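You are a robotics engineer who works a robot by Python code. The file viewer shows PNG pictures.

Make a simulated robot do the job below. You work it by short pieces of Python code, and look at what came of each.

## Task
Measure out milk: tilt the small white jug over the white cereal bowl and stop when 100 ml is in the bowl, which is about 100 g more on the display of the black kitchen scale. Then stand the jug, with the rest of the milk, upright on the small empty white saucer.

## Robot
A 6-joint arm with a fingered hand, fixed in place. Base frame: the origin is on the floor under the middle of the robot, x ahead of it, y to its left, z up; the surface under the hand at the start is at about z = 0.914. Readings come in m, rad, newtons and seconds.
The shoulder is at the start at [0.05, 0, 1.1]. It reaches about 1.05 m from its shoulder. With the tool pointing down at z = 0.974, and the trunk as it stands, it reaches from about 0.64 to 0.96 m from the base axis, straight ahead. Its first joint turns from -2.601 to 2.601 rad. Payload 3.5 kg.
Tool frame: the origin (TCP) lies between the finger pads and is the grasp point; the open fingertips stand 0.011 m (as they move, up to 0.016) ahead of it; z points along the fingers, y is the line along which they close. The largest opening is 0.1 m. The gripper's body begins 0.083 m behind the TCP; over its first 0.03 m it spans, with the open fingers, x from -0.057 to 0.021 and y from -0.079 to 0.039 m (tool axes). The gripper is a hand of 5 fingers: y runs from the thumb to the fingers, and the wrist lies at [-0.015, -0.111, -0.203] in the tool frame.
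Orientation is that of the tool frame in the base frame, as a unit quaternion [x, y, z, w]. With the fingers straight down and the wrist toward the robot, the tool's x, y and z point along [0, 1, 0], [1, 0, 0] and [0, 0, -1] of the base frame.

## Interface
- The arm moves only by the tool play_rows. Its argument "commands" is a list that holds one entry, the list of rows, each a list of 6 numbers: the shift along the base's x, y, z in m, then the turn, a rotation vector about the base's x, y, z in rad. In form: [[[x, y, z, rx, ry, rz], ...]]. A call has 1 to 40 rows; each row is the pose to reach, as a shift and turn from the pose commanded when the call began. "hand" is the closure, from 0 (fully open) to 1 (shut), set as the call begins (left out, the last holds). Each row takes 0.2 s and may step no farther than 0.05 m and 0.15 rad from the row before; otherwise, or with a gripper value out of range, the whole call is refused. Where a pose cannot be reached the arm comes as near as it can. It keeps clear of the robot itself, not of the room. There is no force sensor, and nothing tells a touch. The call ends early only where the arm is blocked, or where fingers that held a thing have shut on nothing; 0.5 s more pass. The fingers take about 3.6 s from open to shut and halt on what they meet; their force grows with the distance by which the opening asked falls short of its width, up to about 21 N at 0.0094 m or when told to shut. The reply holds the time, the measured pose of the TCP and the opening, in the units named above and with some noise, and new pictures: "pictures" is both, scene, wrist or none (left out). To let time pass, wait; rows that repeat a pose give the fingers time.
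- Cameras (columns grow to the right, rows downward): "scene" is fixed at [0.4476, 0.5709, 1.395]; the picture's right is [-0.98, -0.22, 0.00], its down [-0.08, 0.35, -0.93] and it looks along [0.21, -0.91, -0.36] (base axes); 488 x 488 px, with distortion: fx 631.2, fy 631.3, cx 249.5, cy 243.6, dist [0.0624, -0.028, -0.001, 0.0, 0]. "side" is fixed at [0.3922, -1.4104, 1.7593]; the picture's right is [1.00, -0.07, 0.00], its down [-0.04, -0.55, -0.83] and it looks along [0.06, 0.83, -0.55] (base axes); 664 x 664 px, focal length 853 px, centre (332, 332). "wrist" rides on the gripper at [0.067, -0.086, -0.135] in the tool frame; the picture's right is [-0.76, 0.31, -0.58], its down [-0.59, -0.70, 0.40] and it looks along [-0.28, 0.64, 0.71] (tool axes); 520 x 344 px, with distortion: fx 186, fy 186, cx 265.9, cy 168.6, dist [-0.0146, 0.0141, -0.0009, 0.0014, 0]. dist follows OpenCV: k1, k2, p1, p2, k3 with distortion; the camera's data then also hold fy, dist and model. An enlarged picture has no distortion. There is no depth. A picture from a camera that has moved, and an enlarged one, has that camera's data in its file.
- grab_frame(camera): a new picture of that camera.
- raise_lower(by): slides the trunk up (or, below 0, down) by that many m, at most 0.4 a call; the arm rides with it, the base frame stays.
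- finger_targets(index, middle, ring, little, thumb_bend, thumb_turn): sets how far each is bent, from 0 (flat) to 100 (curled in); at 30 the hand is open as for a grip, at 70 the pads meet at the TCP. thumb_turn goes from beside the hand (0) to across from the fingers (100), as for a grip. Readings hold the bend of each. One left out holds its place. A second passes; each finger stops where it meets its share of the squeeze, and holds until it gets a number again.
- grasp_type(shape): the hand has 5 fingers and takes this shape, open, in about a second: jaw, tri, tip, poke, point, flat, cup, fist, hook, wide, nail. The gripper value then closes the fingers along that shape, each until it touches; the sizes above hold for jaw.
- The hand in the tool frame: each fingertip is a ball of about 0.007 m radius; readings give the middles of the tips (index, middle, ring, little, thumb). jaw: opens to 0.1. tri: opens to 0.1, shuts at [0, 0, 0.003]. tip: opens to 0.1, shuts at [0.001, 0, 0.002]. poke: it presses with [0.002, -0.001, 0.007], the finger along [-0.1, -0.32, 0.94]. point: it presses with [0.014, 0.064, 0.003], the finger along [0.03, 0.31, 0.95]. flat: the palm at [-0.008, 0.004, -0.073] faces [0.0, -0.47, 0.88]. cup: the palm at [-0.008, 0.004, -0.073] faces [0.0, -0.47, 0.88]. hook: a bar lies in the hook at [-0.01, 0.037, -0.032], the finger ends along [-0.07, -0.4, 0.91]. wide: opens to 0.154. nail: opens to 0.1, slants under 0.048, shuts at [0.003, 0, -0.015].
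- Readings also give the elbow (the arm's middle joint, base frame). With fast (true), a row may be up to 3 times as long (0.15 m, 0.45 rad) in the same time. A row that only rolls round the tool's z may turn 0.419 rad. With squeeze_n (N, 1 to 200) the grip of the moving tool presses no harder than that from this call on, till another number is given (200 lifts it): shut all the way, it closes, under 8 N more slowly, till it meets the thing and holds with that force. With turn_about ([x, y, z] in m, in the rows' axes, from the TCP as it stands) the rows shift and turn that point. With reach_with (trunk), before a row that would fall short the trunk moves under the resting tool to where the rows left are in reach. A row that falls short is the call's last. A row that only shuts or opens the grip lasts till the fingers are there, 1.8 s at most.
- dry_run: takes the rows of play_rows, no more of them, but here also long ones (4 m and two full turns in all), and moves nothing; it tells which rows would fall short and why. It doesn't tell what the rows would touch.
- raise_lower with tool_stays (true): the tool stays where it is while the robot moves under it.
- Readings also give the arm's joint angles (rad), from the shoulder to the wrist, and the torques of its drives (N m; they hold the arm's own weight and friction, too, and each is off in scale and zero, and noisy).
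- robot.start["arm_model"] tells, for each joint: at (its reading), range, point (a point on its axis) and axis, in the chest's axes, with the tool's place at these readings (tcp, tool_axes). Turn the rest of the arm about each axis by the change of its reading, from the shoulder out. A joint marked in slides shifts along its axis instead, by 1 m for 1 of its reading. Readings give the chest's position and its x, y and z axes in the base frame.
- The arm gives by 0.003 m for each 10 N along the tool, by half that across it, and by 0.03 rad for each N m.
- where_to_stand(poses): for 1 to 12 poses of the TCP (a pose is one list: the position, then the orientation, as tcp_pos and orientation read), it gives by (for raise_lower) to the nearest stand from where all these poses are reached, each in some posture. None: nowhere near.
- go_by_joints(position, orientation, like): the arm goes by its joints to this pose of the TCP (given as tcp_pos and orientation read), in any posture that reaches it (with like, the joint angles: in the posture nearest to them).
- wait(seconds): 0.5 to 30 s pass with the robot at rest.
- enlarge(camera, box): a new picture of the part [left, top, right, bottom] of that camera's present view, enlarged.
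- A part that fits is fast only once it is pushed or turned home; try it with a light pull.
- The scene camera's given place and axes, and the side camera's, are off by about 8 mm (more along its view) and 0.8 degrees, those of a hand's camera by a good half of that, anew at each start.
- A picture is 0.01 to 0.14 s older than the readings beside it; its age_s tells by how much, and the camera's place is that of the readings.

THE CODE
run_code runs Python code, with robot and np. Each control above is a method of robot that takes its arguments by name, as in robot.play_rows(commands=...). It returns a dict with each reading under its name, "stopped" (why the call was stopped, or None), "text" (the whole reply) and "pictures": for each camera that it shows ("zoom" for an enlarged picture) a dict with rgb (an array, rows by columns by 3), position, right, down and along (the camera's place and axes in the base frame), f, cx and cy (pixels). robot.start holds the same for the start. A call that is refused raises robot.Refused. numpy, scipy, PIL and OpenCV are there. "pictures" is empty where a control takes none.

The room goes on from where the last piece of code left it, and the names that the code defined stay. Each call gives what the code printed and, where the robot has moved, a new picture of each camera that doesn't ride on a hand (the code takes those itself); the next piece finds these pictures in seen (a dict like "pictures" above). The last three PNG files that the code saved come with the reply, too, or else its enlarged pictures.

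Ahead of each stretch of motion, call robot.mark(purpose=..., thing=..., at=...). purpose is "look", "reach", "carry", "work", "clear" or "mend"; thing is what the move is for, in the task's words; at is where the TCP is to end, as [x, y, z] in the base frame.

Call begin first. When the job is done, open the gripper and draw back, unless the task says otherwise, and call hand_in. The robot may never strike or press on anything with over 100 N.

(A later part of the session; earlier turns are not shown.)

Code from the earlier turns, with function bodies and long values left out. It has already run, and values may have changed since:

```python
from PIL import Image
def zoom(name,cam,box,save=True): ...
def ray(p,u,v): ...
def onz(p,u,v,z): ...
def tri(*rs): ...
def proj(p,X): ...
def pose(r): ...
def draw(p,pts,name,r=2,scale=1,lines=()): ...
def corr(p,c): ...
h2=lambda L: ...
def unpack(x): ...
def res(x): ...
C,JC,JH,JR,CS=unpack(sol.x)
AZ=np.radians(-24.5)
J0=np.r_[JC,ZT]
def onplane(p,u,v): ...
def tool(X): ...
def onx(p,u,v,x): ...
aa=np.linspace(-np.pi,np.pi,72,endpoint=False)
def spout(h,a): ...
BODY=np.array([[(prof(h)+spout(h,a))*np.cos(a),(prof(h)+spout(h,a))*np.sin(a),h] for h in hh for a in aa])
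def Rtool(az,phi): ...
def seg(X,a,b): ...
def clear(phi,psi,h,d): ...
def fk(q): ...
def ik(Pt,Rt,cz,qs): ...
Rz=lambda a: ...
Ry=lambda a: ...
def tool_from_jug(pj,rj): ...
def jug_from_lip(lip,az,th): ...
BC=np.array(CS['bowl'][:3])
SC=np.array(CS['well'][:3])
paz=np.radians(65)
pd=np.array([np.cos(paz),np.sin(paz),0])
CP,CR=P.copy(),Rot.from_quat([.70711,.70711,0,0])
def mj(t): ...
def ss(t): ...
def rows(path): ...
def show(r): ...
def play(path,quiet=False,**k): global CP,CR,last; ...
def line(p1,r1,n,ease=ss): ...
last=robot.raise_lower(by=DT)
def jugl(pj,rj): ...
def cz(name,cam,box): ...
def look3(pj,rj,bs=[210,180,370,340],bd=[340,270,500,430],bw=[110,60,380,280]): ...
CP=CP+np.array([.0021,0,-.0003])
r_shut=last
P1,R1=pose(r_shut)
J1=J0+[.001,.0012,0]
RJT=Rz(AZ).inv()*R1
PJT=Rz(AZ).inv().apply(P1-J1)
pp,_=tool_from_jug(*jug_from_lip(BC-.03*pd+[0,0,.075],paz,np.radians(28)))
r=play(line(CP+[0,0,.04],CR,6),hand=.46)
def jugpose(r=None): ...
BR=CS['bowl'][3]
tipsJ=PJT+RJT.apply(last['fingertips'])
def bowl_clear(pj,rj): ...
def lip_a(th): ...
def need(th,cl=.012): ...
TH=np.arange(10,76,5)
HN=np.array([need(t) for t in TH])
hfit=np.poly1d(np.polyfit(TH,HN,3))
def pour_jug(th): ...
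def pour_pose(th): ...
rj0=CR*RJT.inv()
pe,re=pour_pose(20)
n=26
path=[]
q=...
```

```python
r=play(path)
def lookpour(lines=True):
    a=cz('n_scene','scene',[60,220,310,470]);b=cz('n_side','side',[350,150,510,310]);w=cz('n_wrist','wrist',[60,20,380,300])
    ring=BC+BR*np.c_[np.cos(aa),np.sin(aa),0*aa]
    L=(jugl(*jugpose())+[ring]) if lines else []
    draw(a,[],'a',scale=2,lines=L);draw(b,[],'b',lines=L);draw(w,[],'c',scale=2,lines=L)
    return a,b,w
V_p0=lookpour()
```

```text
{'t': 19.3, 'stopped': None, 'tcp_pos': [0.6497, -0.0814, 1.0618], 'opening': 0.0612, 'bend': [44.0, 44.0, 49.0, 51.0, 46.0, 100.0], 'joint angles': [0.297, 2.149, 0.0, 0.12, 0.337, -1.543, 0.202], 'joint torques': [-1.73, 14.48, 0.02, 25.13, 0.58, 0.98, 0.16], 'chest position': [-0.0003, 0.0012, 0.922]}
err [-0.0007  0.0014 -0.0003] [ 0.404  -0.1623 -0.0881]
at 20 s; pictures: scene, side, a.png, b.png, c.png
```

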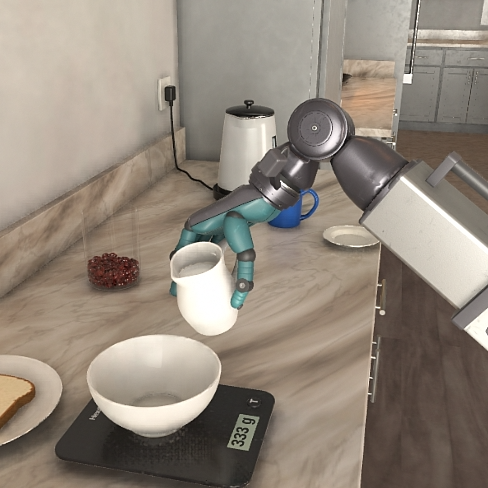

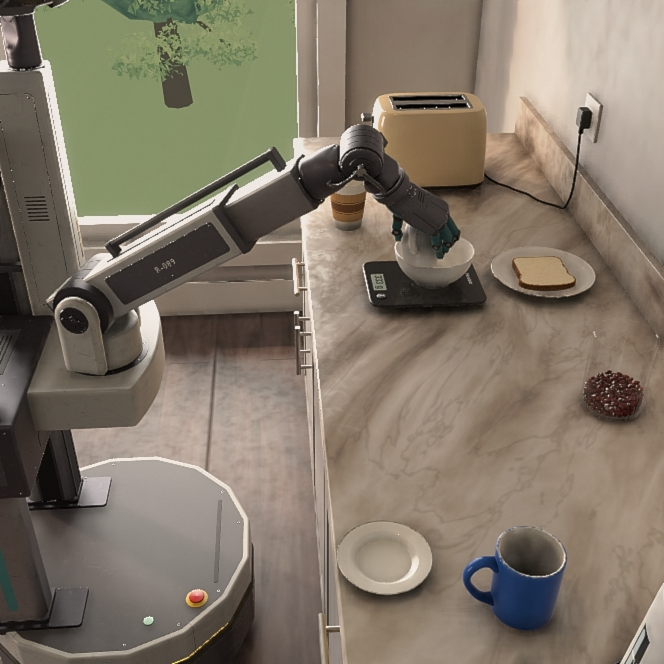

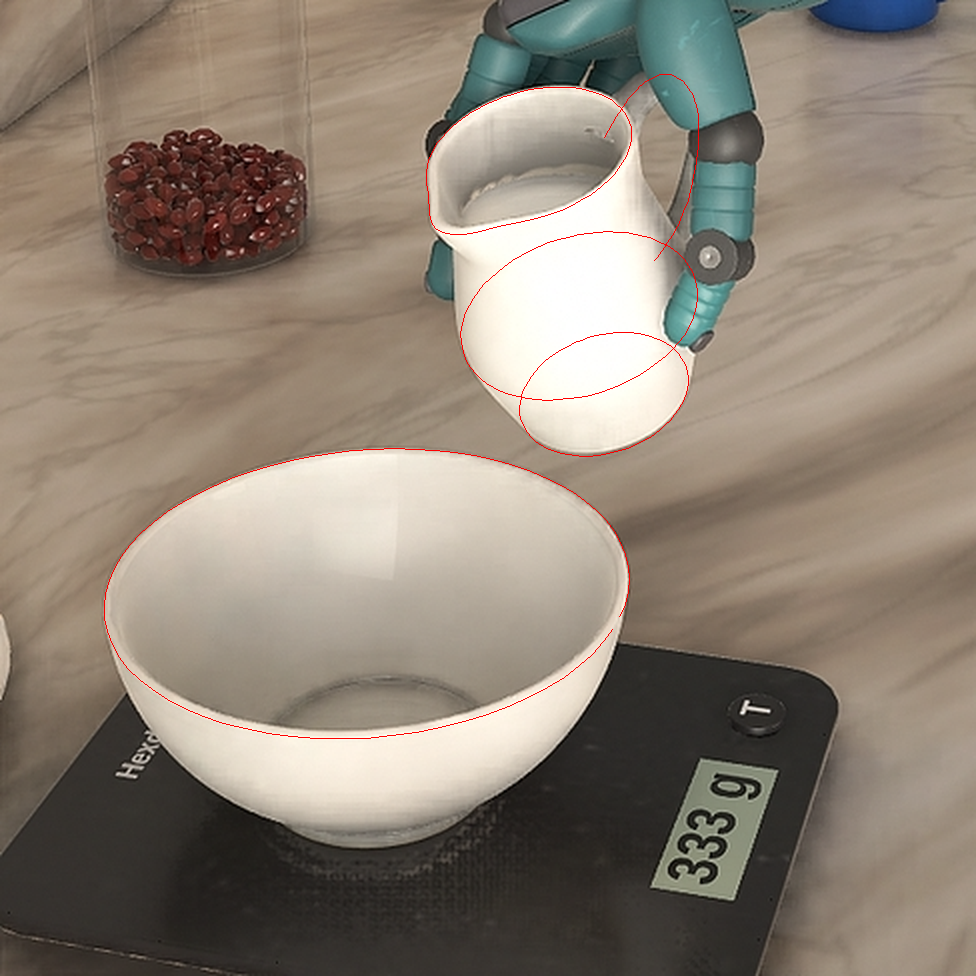

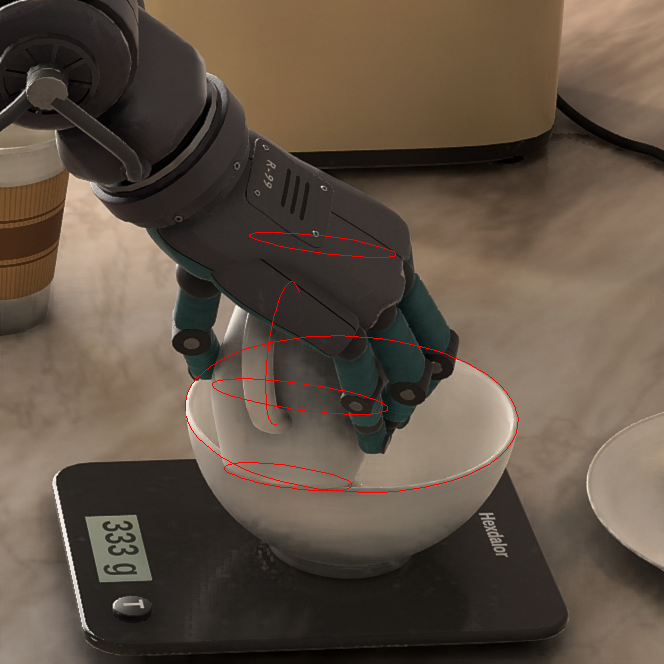

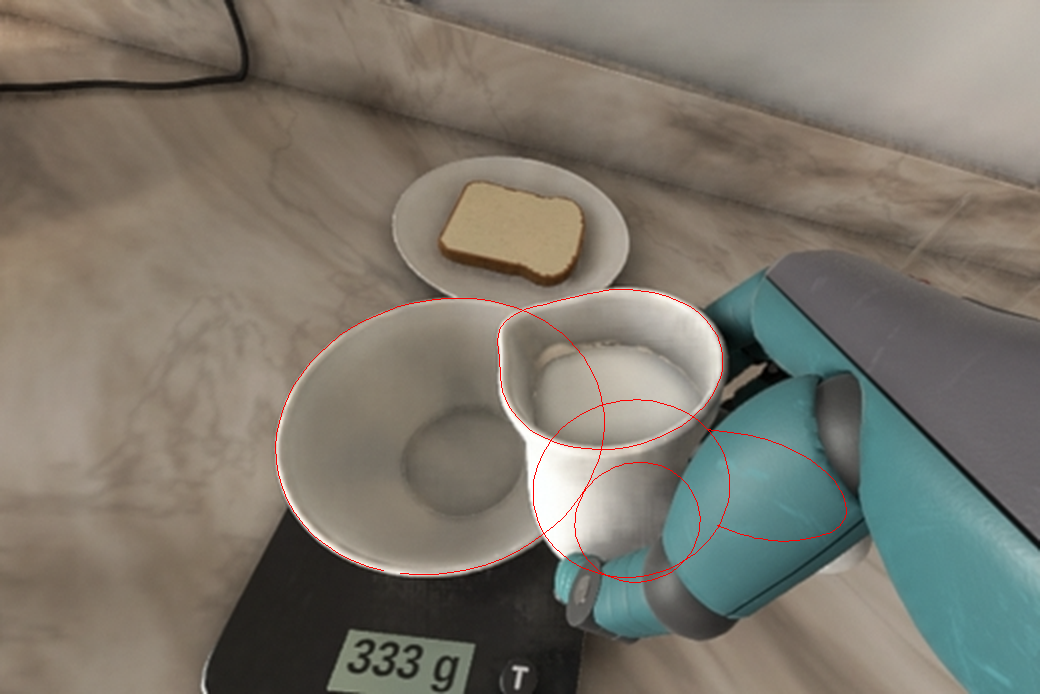

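```python
robot.mark(purpose='work',thing='small white jug over the white cereal bowl',at=[float(v) for v in pour_pose(58)[0]])
def series(n,name='d'):
    ims=[]
    for i in range(n):
        z=robot.enlarge(camera='scene',box=[80,265,280,465]);ims.append((z.get('t'),z['pictures']['zoom']['rgb']))
    print([t for t,_ in ims])
    W=Image.new('RGB',(488*min(n,2),488*((n+1)//2)))
    for i,(t,im) in enumerate(ims): W.paste(Image.fromarray(im),(488*(i%2),488*(i//2)))
    W.save(name+'.png')
v=np.interp(np.arange(34),[0,2,7,12,30,33],[.5,1.4,1.4,.85,.7,.25]);ths=20+30*np.cumsum(v)/v.sum()
pp=[pour_pose(t) for t in ths]
r=play(pp);TH_NOW=50
series(4)
w=cz('n_wrist','wrist',[60,20,380,300]);draw(w,[],'c',scale=2,lines=jugl(*jugpose()))
```

```text
{'t': 26.9, 'stopped': None, 'tcp_pos': [0.6471, -0.0867, 1.0494], 'opening': 0.0612, 'bend': [44.0, 44.0, 49.0, 51.0, 46.0, 99.0], 'joint angles': [0.101, 2.149, 0.0, 0.15, -0.199, -1.672, 0.096], 'joint torques': [-1.73, 14.54, 0.3, 24.79, -0.2, 0.83, 0.01], 'chest position': [-0.0003, 0.0013, 0.922]}
err [-0.0012  0.0006  0.0003] [ 0.231  -0.1803 -0.1618]
[None, None, None, None]
at 28 s; pictures: scene, side, d.png, c.png
```

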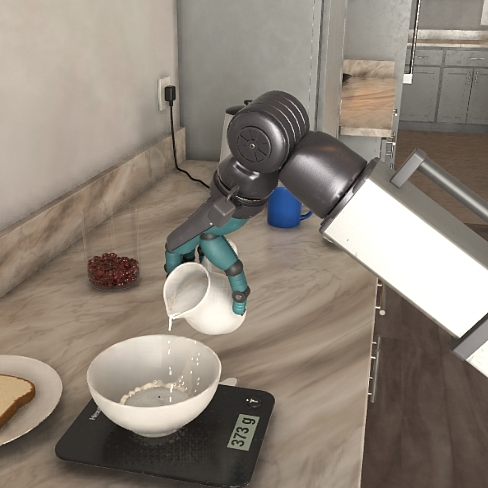

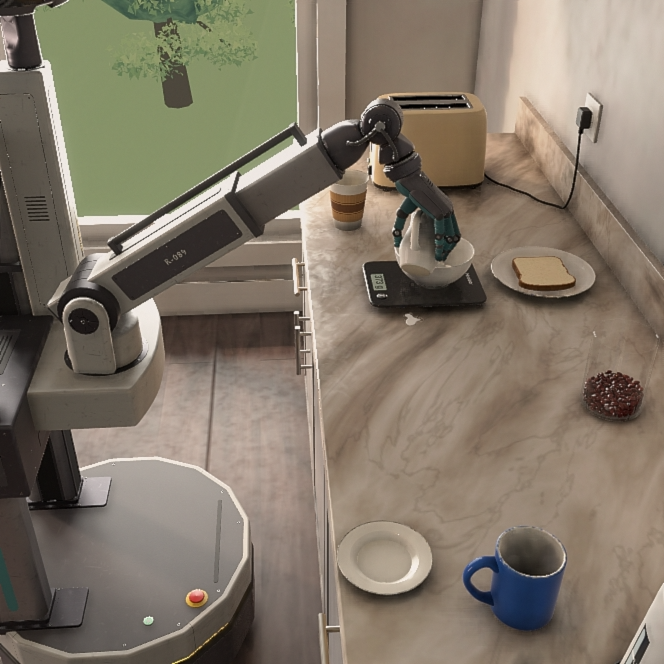

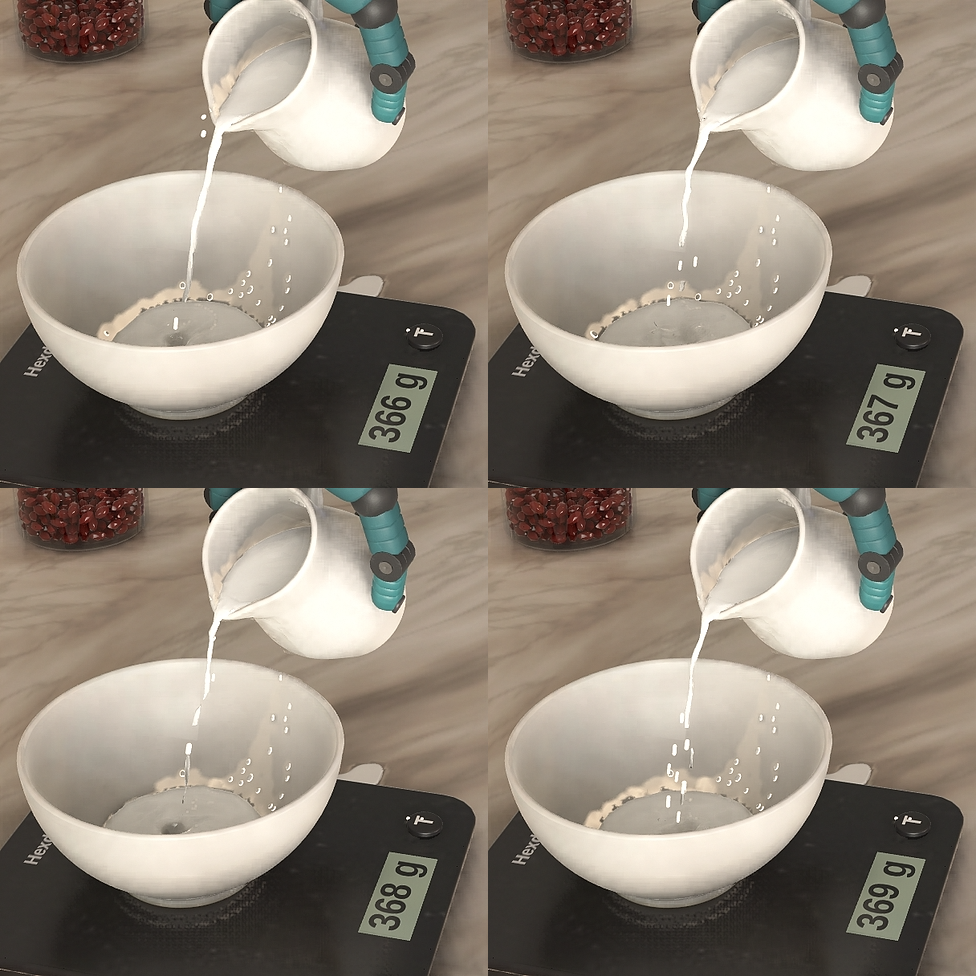

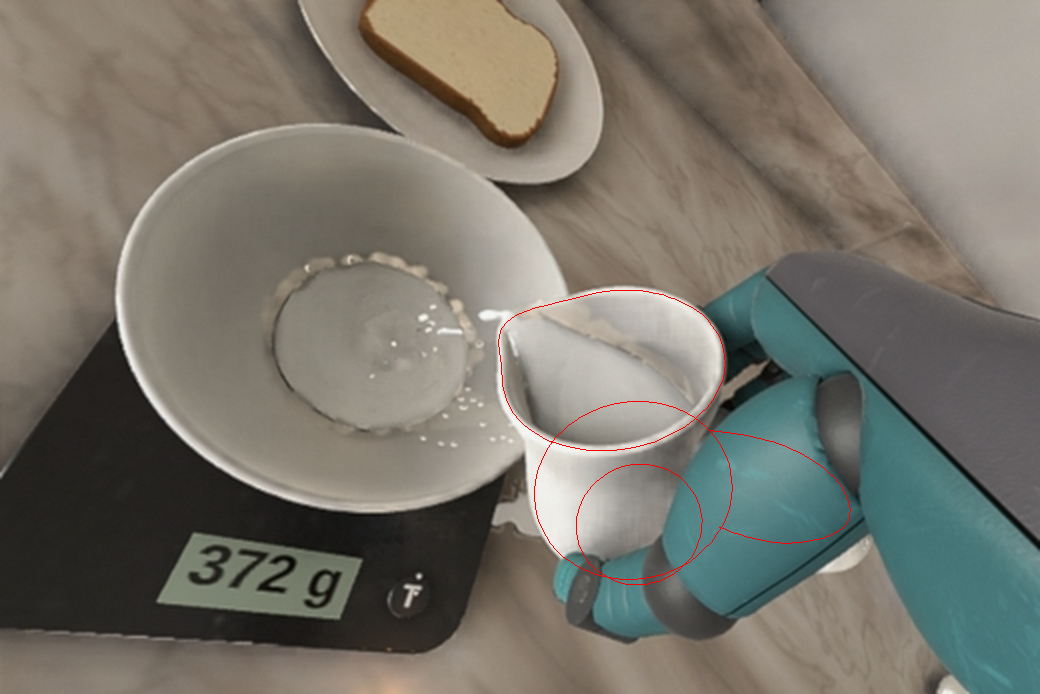

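```python
def pose2(th,s_,h): return tool_from_jug(*jug_from_lip(BC+s_*pd+[0,0,h],paz,np.radians(th)))
n=12;s0=-lip_a(50);h0=hfit(50)
pp=[pose2(50+8*np.sin(np.pi/2*i/n),s0+(.022-s0)*ss(i/n),h0+(.058-h0)*ss(3*i/n)) for i in range(1,n+1)]
r=play(pp);TH_NOW=58
series(2)
w=cz('n_wrist','wrist',[60,20,380,300]);draw(w,[],'c',scale=2)
```

```text
{'t': 34.4, 'stopped': None, 'tcp_pos': [0.669, -0.0419, 1.0607], 'opening': 0.0612, 'bend': [44.0, 44.0, 49.0, 51.0, 46.0, 99.0], 'joint angles': [-0.035, 2.133, 0.0, 0.182, -0.382, -1.726, 0.126], 'joint torques': [-1.17, 14.78, 0.35, 24.1, -0.64, 0.59, 0.01], 'chest position': [0.0004, 0.0011, 0.9209]}
err [0.     0.001  0.0002] [-0.0763 -0.0694 -0.0777]
[None, None]
at 35 s; pictures: scene, side, d.png, c.png
```

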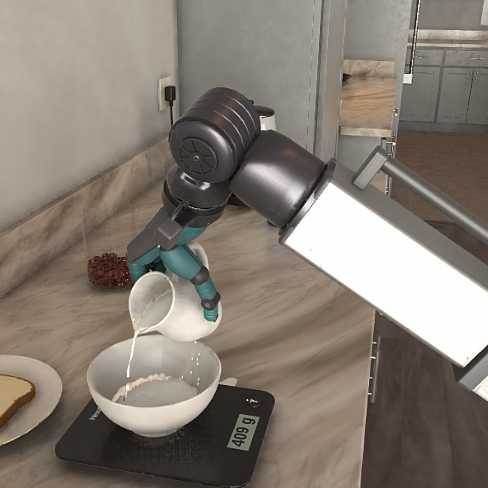

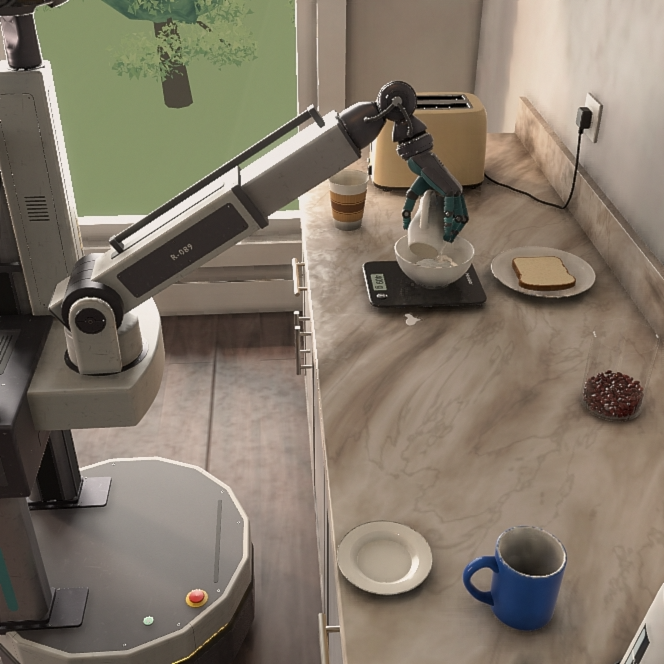

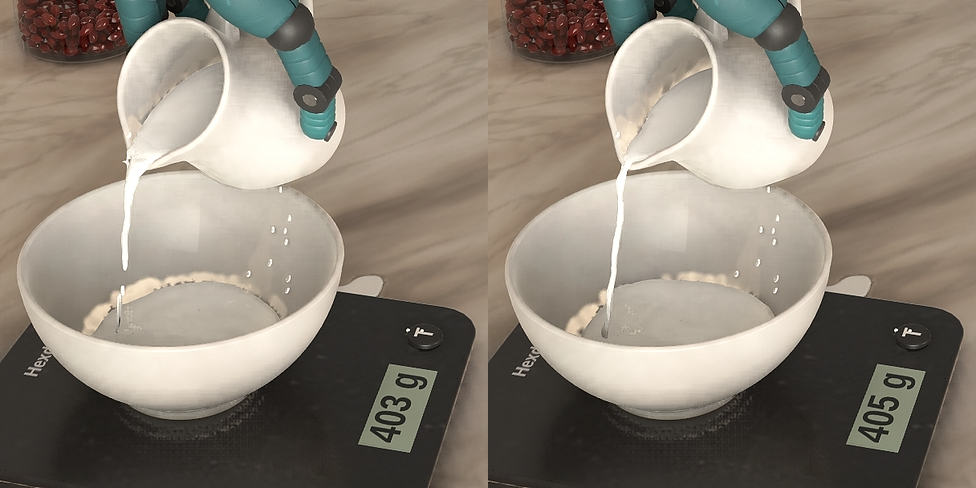

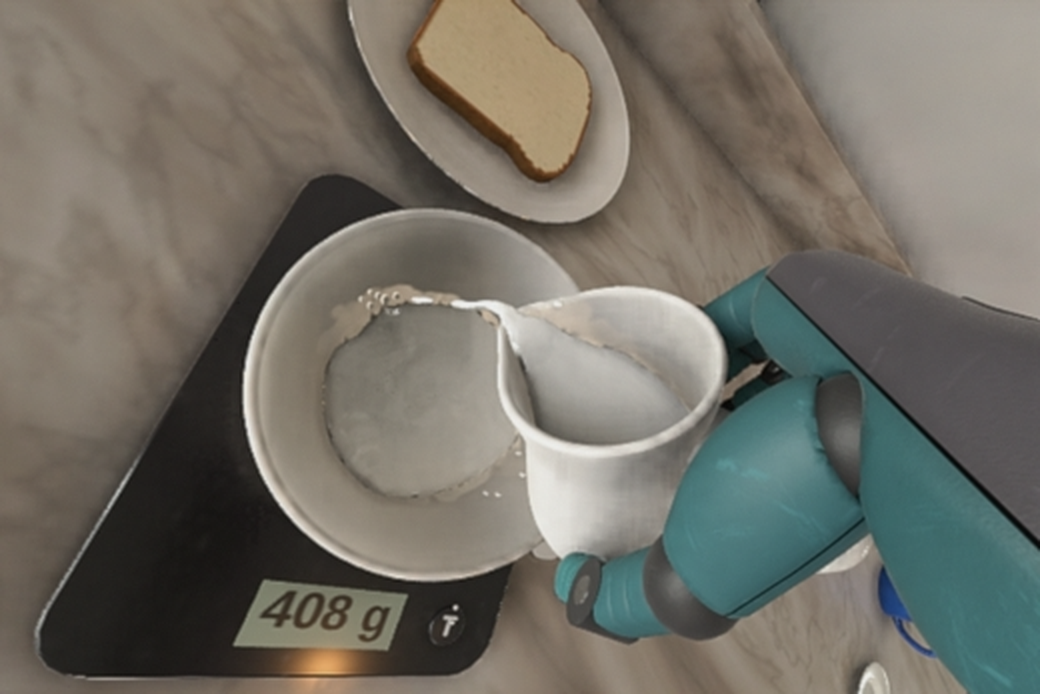

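```python
series(2)
```

```text
[None, None]
at 39 s; pictures: d.png
```

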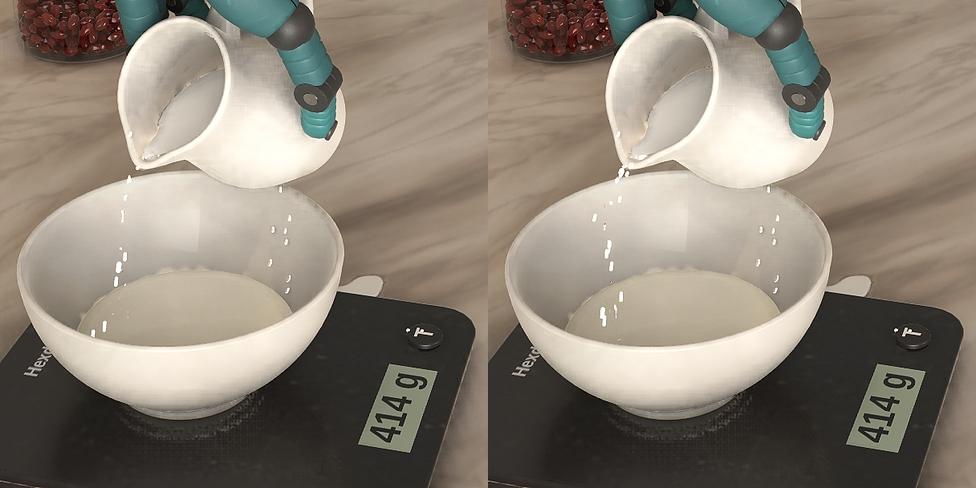

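```python
n=7
pp=[pose2(58+3.9*ss(i/n),.022,.058-.005*ss(i/n)) for i in range(1,n+1)]
r=play(pp);TH_NOW=61.9
last=robot.wait(seconds=2)
series(2)
```

```text
{'t': 43.6, 'stopped': None, 'tcp_pos': [0.6692, -0.0399, 1.0611], 'opening': 0.061, 'bend': [44.0, 43.0, 49.0, 51.0, 46.0, 99.0], 'joint angles': [-0.059, 2.124, 0.0, 0.187, -0.447, -1.742, 0.106], 'joint torques': [-1.8, 15.53, 0.12, 23.91, -0.69, 0.61, 0.02], 'chest position': [0.0004, 0.0011, 0.9209]}
err [0.0001 0.0027 0.0012] [ 0.2154 -0.0417 -0.1231]
[None, None]
at 46 s; pictures: scene, side, d.png
```

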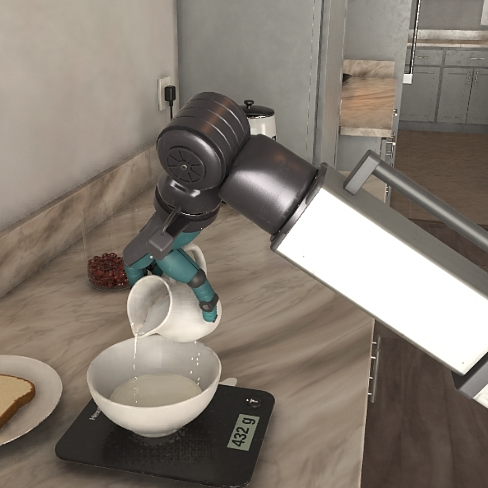

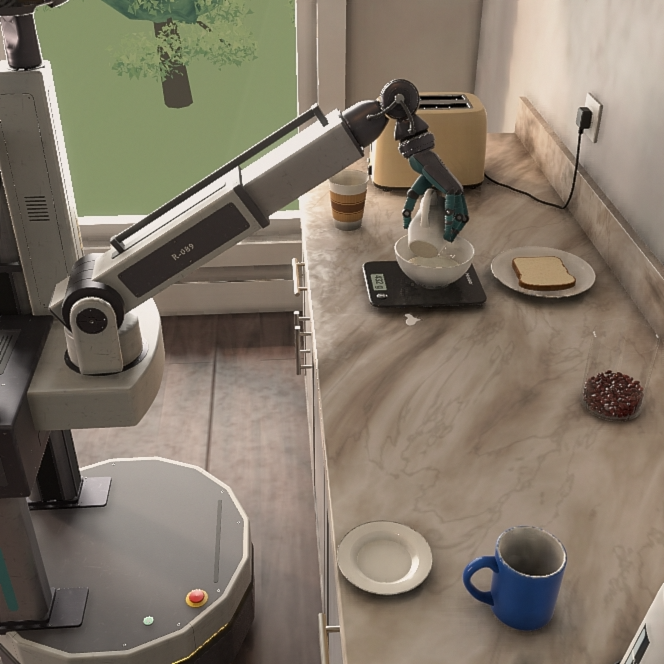

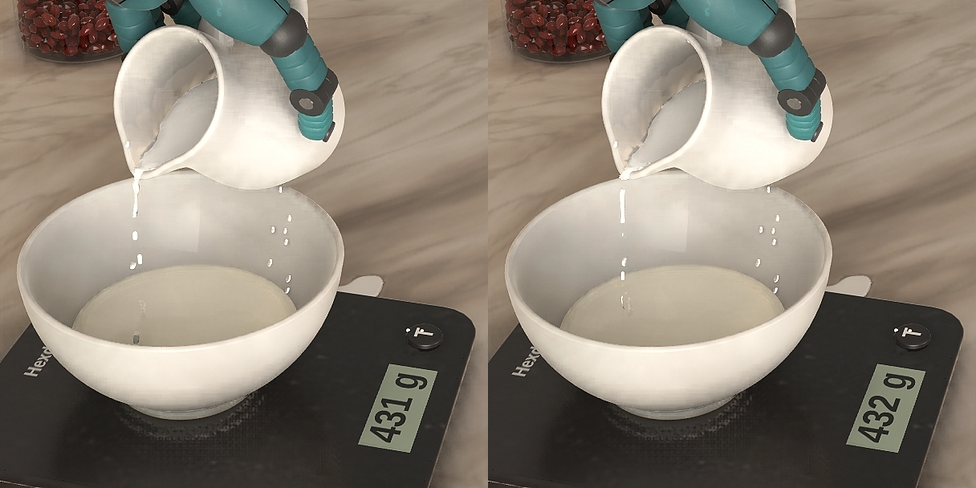

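```python
n=14;p0=CP.copy()
robot.mark(purpose='work',thing='small white jug over the white cereal bowl',at=[float(v) for v in p0+[0,0,.012]])
pp=[(p0+np.array([0,0,.012])*ss(2*i/n),Rz(paz)*Ry(np.radians(TH_NOW*(1-ss(i/n))))*RJT) for i in range(1,n+1)]
r=play(pp)
V_up=lookpour();r_up=last
```

```text
{'t': 49.7, 'stopped': None, 'tcp_pos': [0.6696, -0.042, 1.0715], 'opening': 0.0609, 'bend': [45.0, 44.0, 49.0, 51.0, 46.0, 99.0], 'joint angles': [0.321, 2.094, 0.0, 0.101, 0.635, -1.386, 0.297], 'joint torques': [-1.48, 14.18, -0.19, 22.48, 0.96, 0.94, 0.17], 'chest position': [0.0002, 0.0008, 0.9209]}
err [ 0.0005  0.0006 -0.0004] [0.0435 0.0474 0.1292]
at 50 s; pictures: scene, side, a.png, b.png, c.png
```

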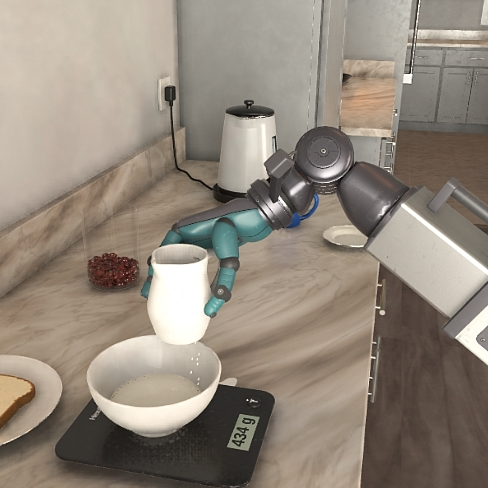

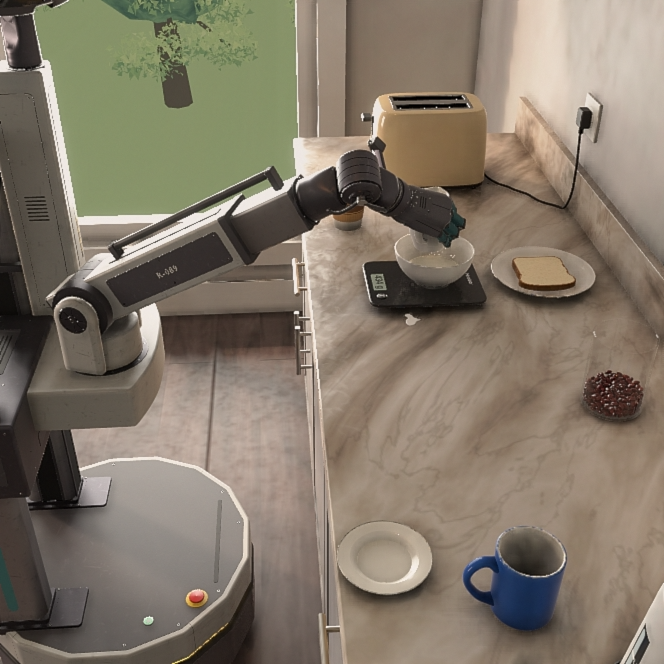

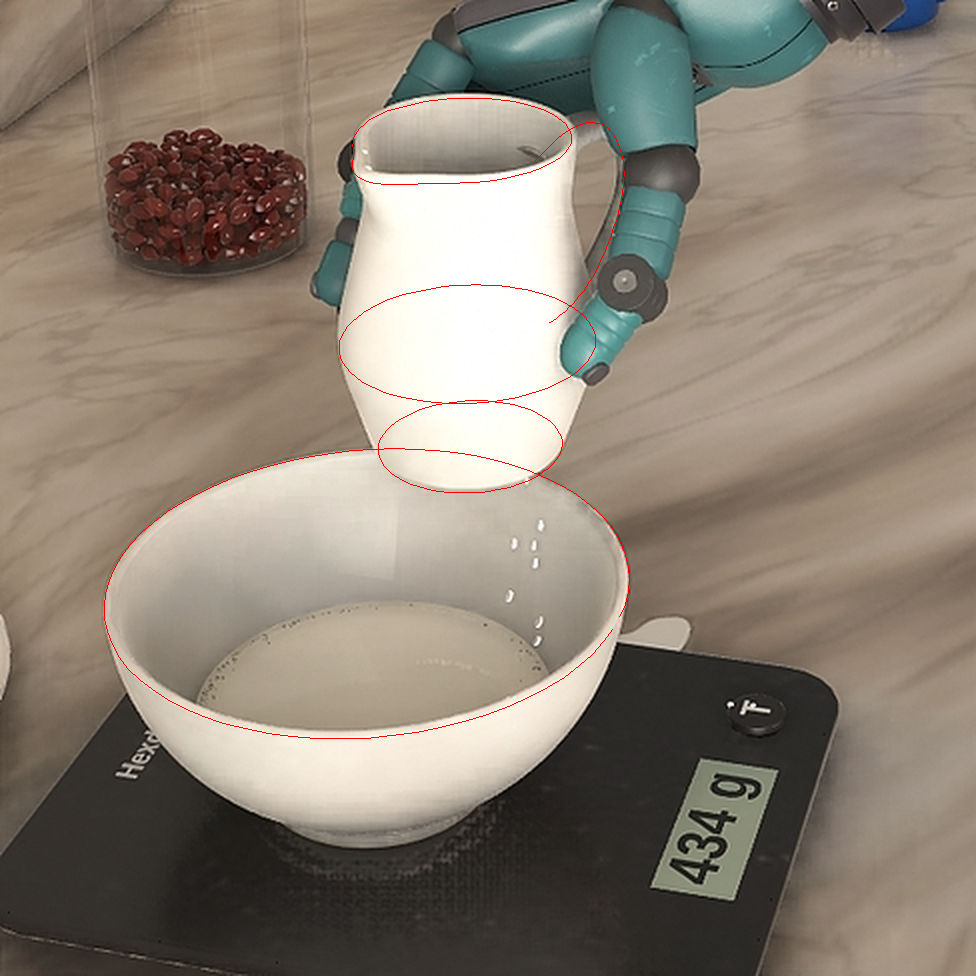

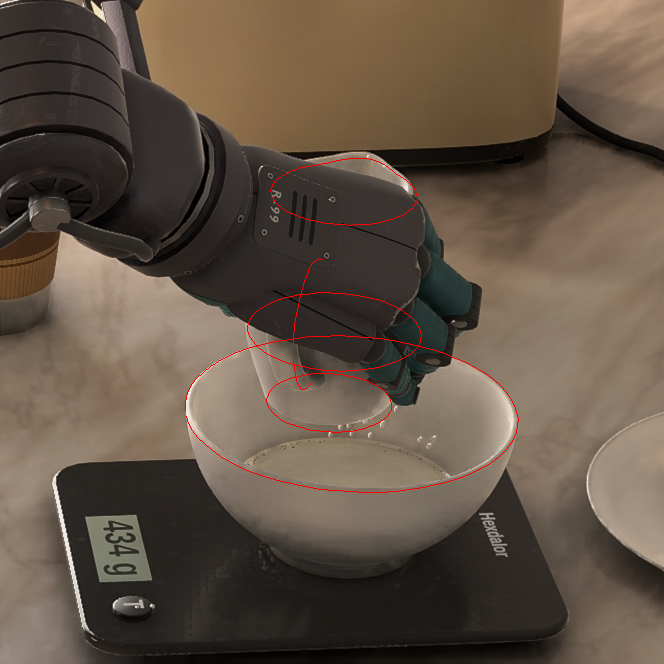

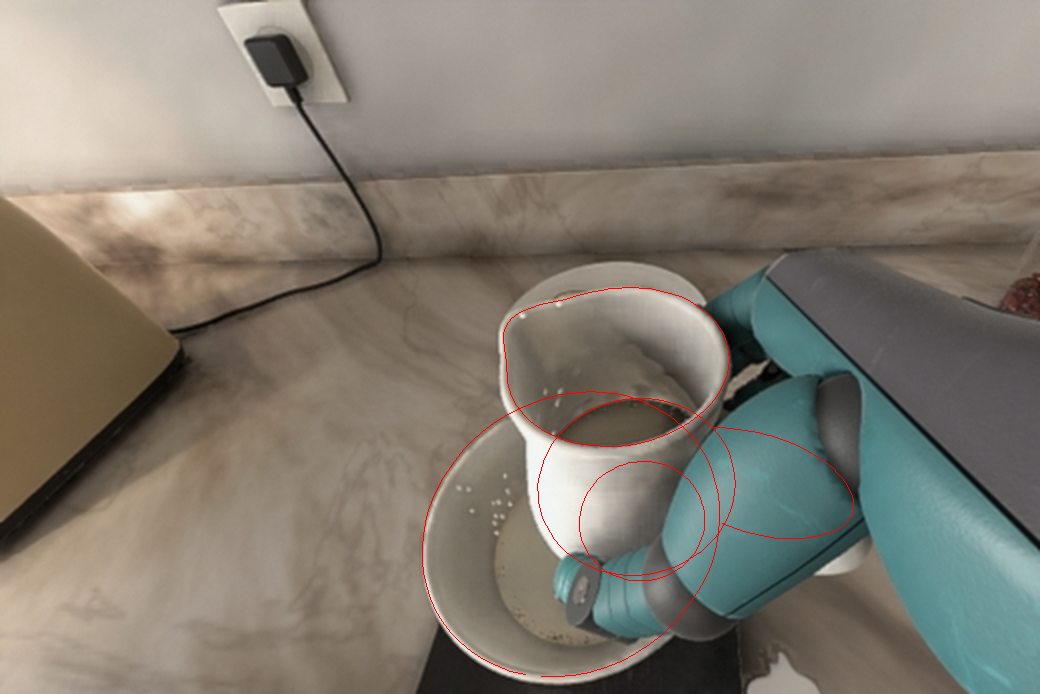

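```python
saz=np.radians(8);PS,RS=tool_from_jug(SC,Rz(saz))
robot.mark(purpose='carry',thing='small white jug to the small empty white saucer',at=[float(v) for v in PS])
pe=PS+[0,0,.016];n=26;path=[]
for i in range(1,n+1):
    t=i/n;u=mj(t/.92);p=CP+(pe-CP)*u;p[0]+=.015*np.sin(np.pi*u);p[2]=CP[2]+(pe[2]-CP[2])*ss((t-.35)/.65)
    path.append((p,Rz(paz+(saz-paz)*u)*RJT))
q=np.array(last['joint angles'])
for p_,r_ in path[1::3]:
    q=ik(p_,r_,.921,q);rj=r_*RJT.inv();print(p_,q,round(bowl_clear(p_-rj.apply(PJT),rj),3))
d=robot.dry_run(commands=[rows(path+[(PS,RS)])])['text'];print(d)
assert d.startswith('every row')
r=play(path)
def looksau(pj,rj):
    a=cz('n_scene','scene',[285,140,415,270]);b=cz('n_side','side',[305,445,465,605]);w=cz('n_wrist','wrist',[110,80,380,300])
    cir=np.c_[np.cos(aa),np.sin(aa),0*aa]
    L=jugl(pj,rj)+[CS['sau'][:3]+CS['sau'][3]*cir,SC+CS['well'][3]*cir]
    draw(a,[],'a',scale=2,lines=L);draw(b,[],'b',lines=L);draw(w,[],'c',scale=2,lines=L)
    return a,b,w
V_h=looksau(*jugpose())
```

```text
[ 0.6686 -0.0459  1.0719] [ 0.3283  2.0985  0.      0.0993  0.6328 -1.3879  0.2974] 0.025
[ 0.6619 -0.0841  1.0719] [ 0.3929  2.1003  0.      0.0975  0.6357 -1.3918  0.295 ] 0.025
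[ 0.645  -0.1775  1.0719] [ 0.5463  2.0963  0.      0.1014  0.6411 -1.3927  0.2872] 0.081
[ 0.6167 -0.3138  1.0687] [ 0.7501  2.0695  0.      0.123   0.6388 -1.3667  0.2772] 0.213
[ 0.5788 -0.4616  1.0533] [ 0.9364  2.011   0.      0.1607  0.6195 -1.2962  0.2747] 0.36
[ 0.5418 -0.5853  1.0306] [ 1.063   1.9461  0.      0.2029  0.5887 -1.2083  0.2888] 0.484
[ 0.5184 -0.6589  1.0069] [ 1.1254  1.8951  0.      0.2309  0.5652 -1.1389  0.3033] 0.558
[ 0.5116 -0.6802  0.9881] [ 1.1418  1.865   0.      0.2364  0.5613 -1.1048  0.3006] 0.579
[ 0.5115 -0.6805  0.9805] [ 1.142   1.8547  0.      0.2345  0.5639 -1.096   0.2947] 0.58
every row is in reach
fingertips at the last pose, as now bent (base frame): [[0.531, -0.714, 0.966], [0.519, -0.719, 0.954], [0.502, -0.719, 0.945], [0.484, -0.725, 0.946], [0.5, -0.64, 0.961]]
Traceback (most recent call last):
  File "code22", line 13, in <module>
    r=play(path)
  File "code10", line 9, in play
    last=robot.play_rows(commands=[rows(path)],**k);CP,CR=path[-1][0].copy(),path[-1][1]
Refused: row 12 steps farther than a row can; nothing moved
at 50 s; pictures: scene, side
```

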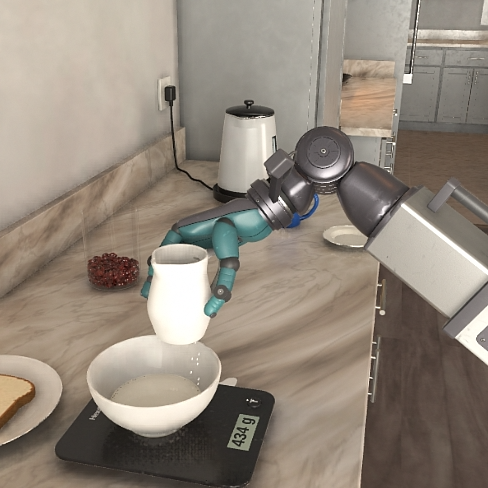

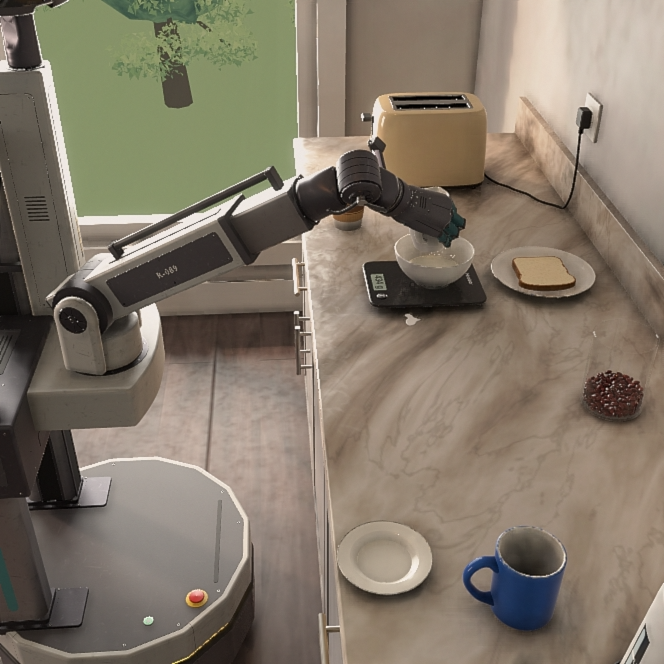

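```python
n=29;path=[]
for i in range(1,n+1):
    t=i/n;u=mj(t/.92);p=CP+(pe-CP)*u;p[0]+=.015*np.sin(np.pi*u);p[2]=CP[2]+(pe[2]-CP[2])*ss((t-.35)/.65)
    path.append((p,Rz(paz+(saz-paz)*u)*RJT))
r=play(path)
def looksau(pj,rj):
    a=cz('n_scene','scene',[285,140,415,270]);b=cz('n_side','side',[305,445,465,605]);w=cz('n_wrist','wrist',[110,80,380,300])
    cir=np.c_[np.cos(aa),np.sin(aa),0*aa]
    L=jugl(pj,rj)+[CS['sau'][:3]+CS['sau'][3]*cir,SC+CS['well'][3]*cir]
    draw(a,[],'a',scale=2,lines=L);draw(b,[],'b',lines=L);draw(w,[],'c',scale=2,lines=L)
    return a,b,w
V_h=looksau(*jugpose())
```

```text
{'t': 56.4, 'stopped': None, 'tcp_pos': [0.5117, -0.6801, 0.9812], 'opening': 0.0609, 'bend': [45.0, 44.0, 49.0, 51.0, 46.0, 99.0], 'joint angles': [1.14, 1.855, 0.0, 0.234, 0.562, -1.094, 0.297], 'joint torques': [-2.01, 19.23, 0.35, 12.66, 0.78, 0.87, 0.23], 'chest position': [-0.0012, -0.0008, 0.9225]}
err [0.0002 0.0004 0.0007] [-0.0703  0.0216 -0.0033]
at 56 s; pictures: scene, side, a.png, b.png, c.png
```

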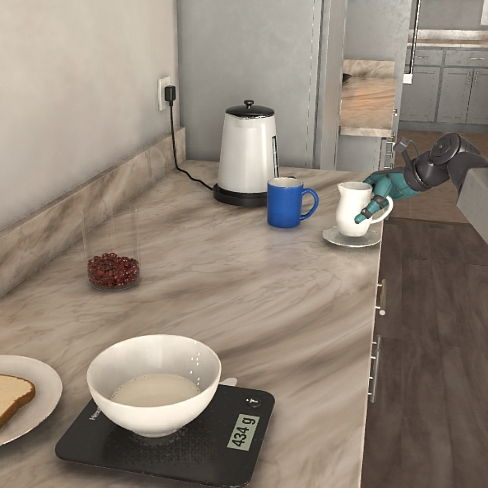

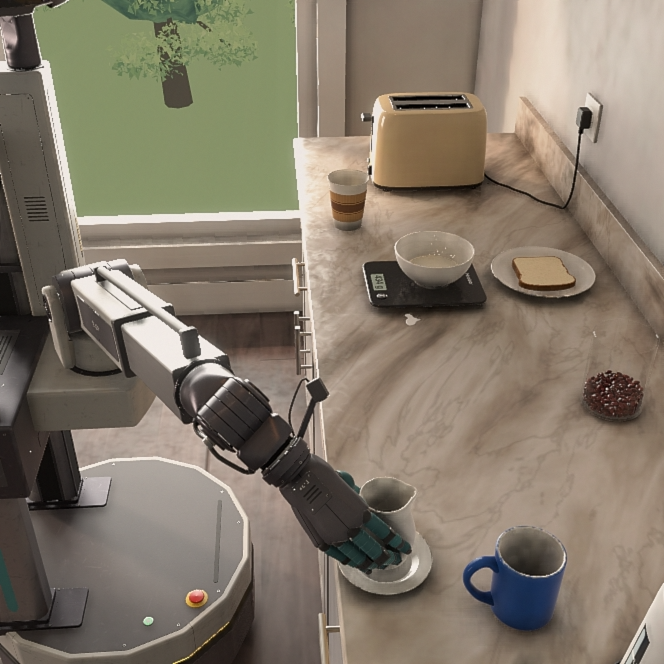

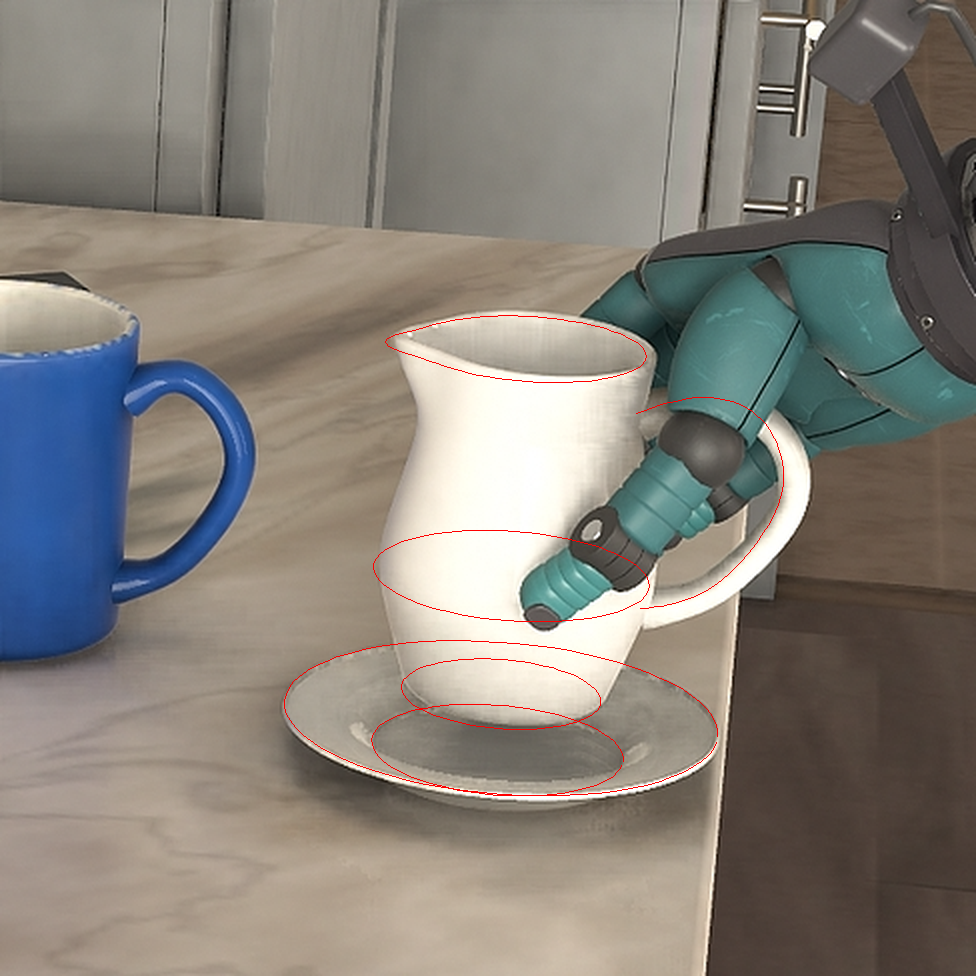

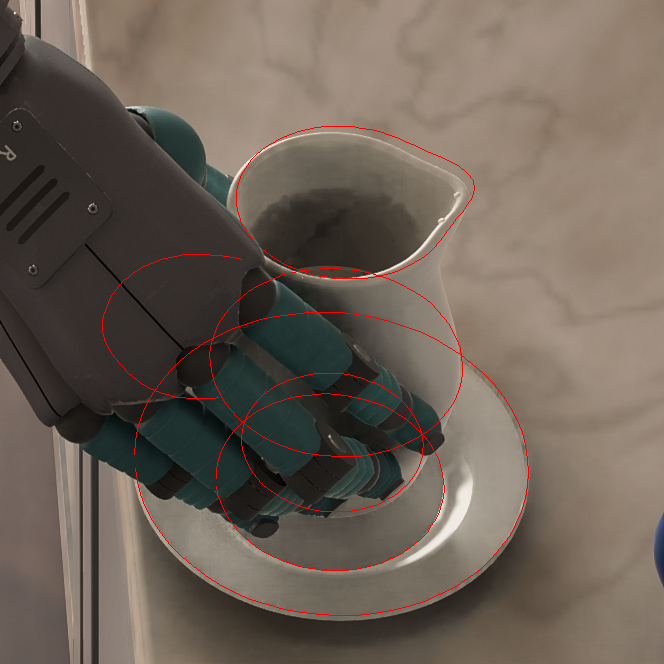

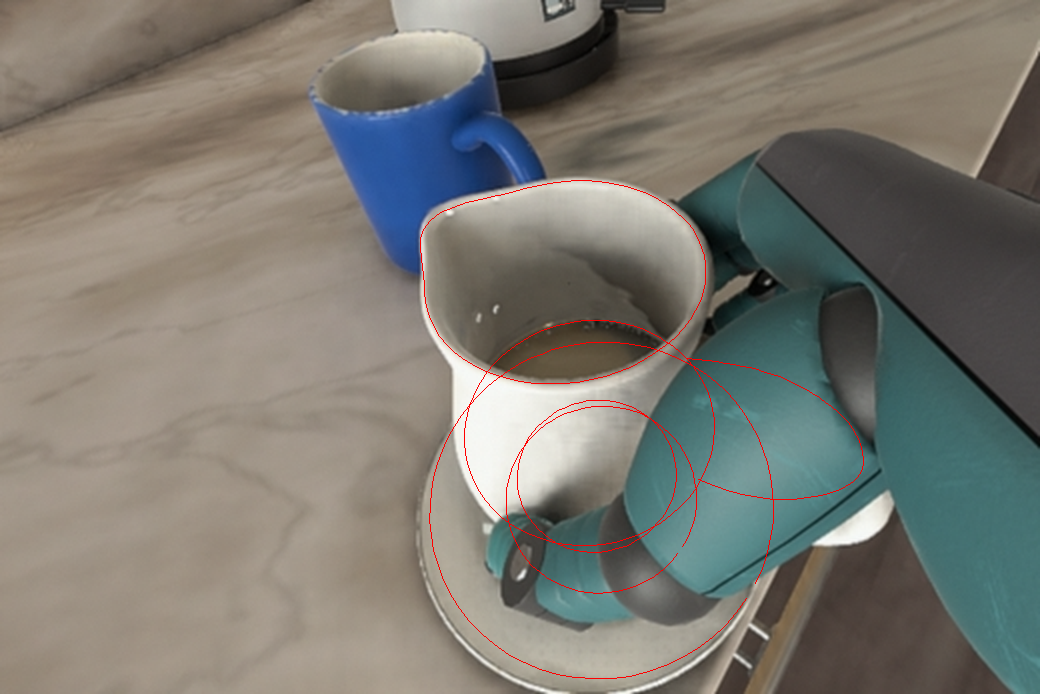

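```python
r=play(line(CP+[.0018,.002,-.018],CR,7))
V_d=looksau(SC,Rz(saz))
```

```text
{'t': 58.1, 'stopped': None, 'tcp_pos': [0.5122, -0.6783, 0.9654], 'opening': 0.061, 'bend': [45.0, 44.0, 49.0, 51.0, 46.0, 99.0], 'joint angles': [1.134, 1.833, 0.0, 0.229, 0.565, -1.075, 0.286], 'joint torques': [-1.94, 17.74, 0.84, 10.87, 0.52, 0.54, 0.15], 'chest position': [-0.0013, -0.0007, 0.9225]}
err [-0.0011  0.0002  0.0029] [-0.0703  0.0216 -0.0033]
at 58 s; pictures: scene, side, a.png, b.png, c.png
```

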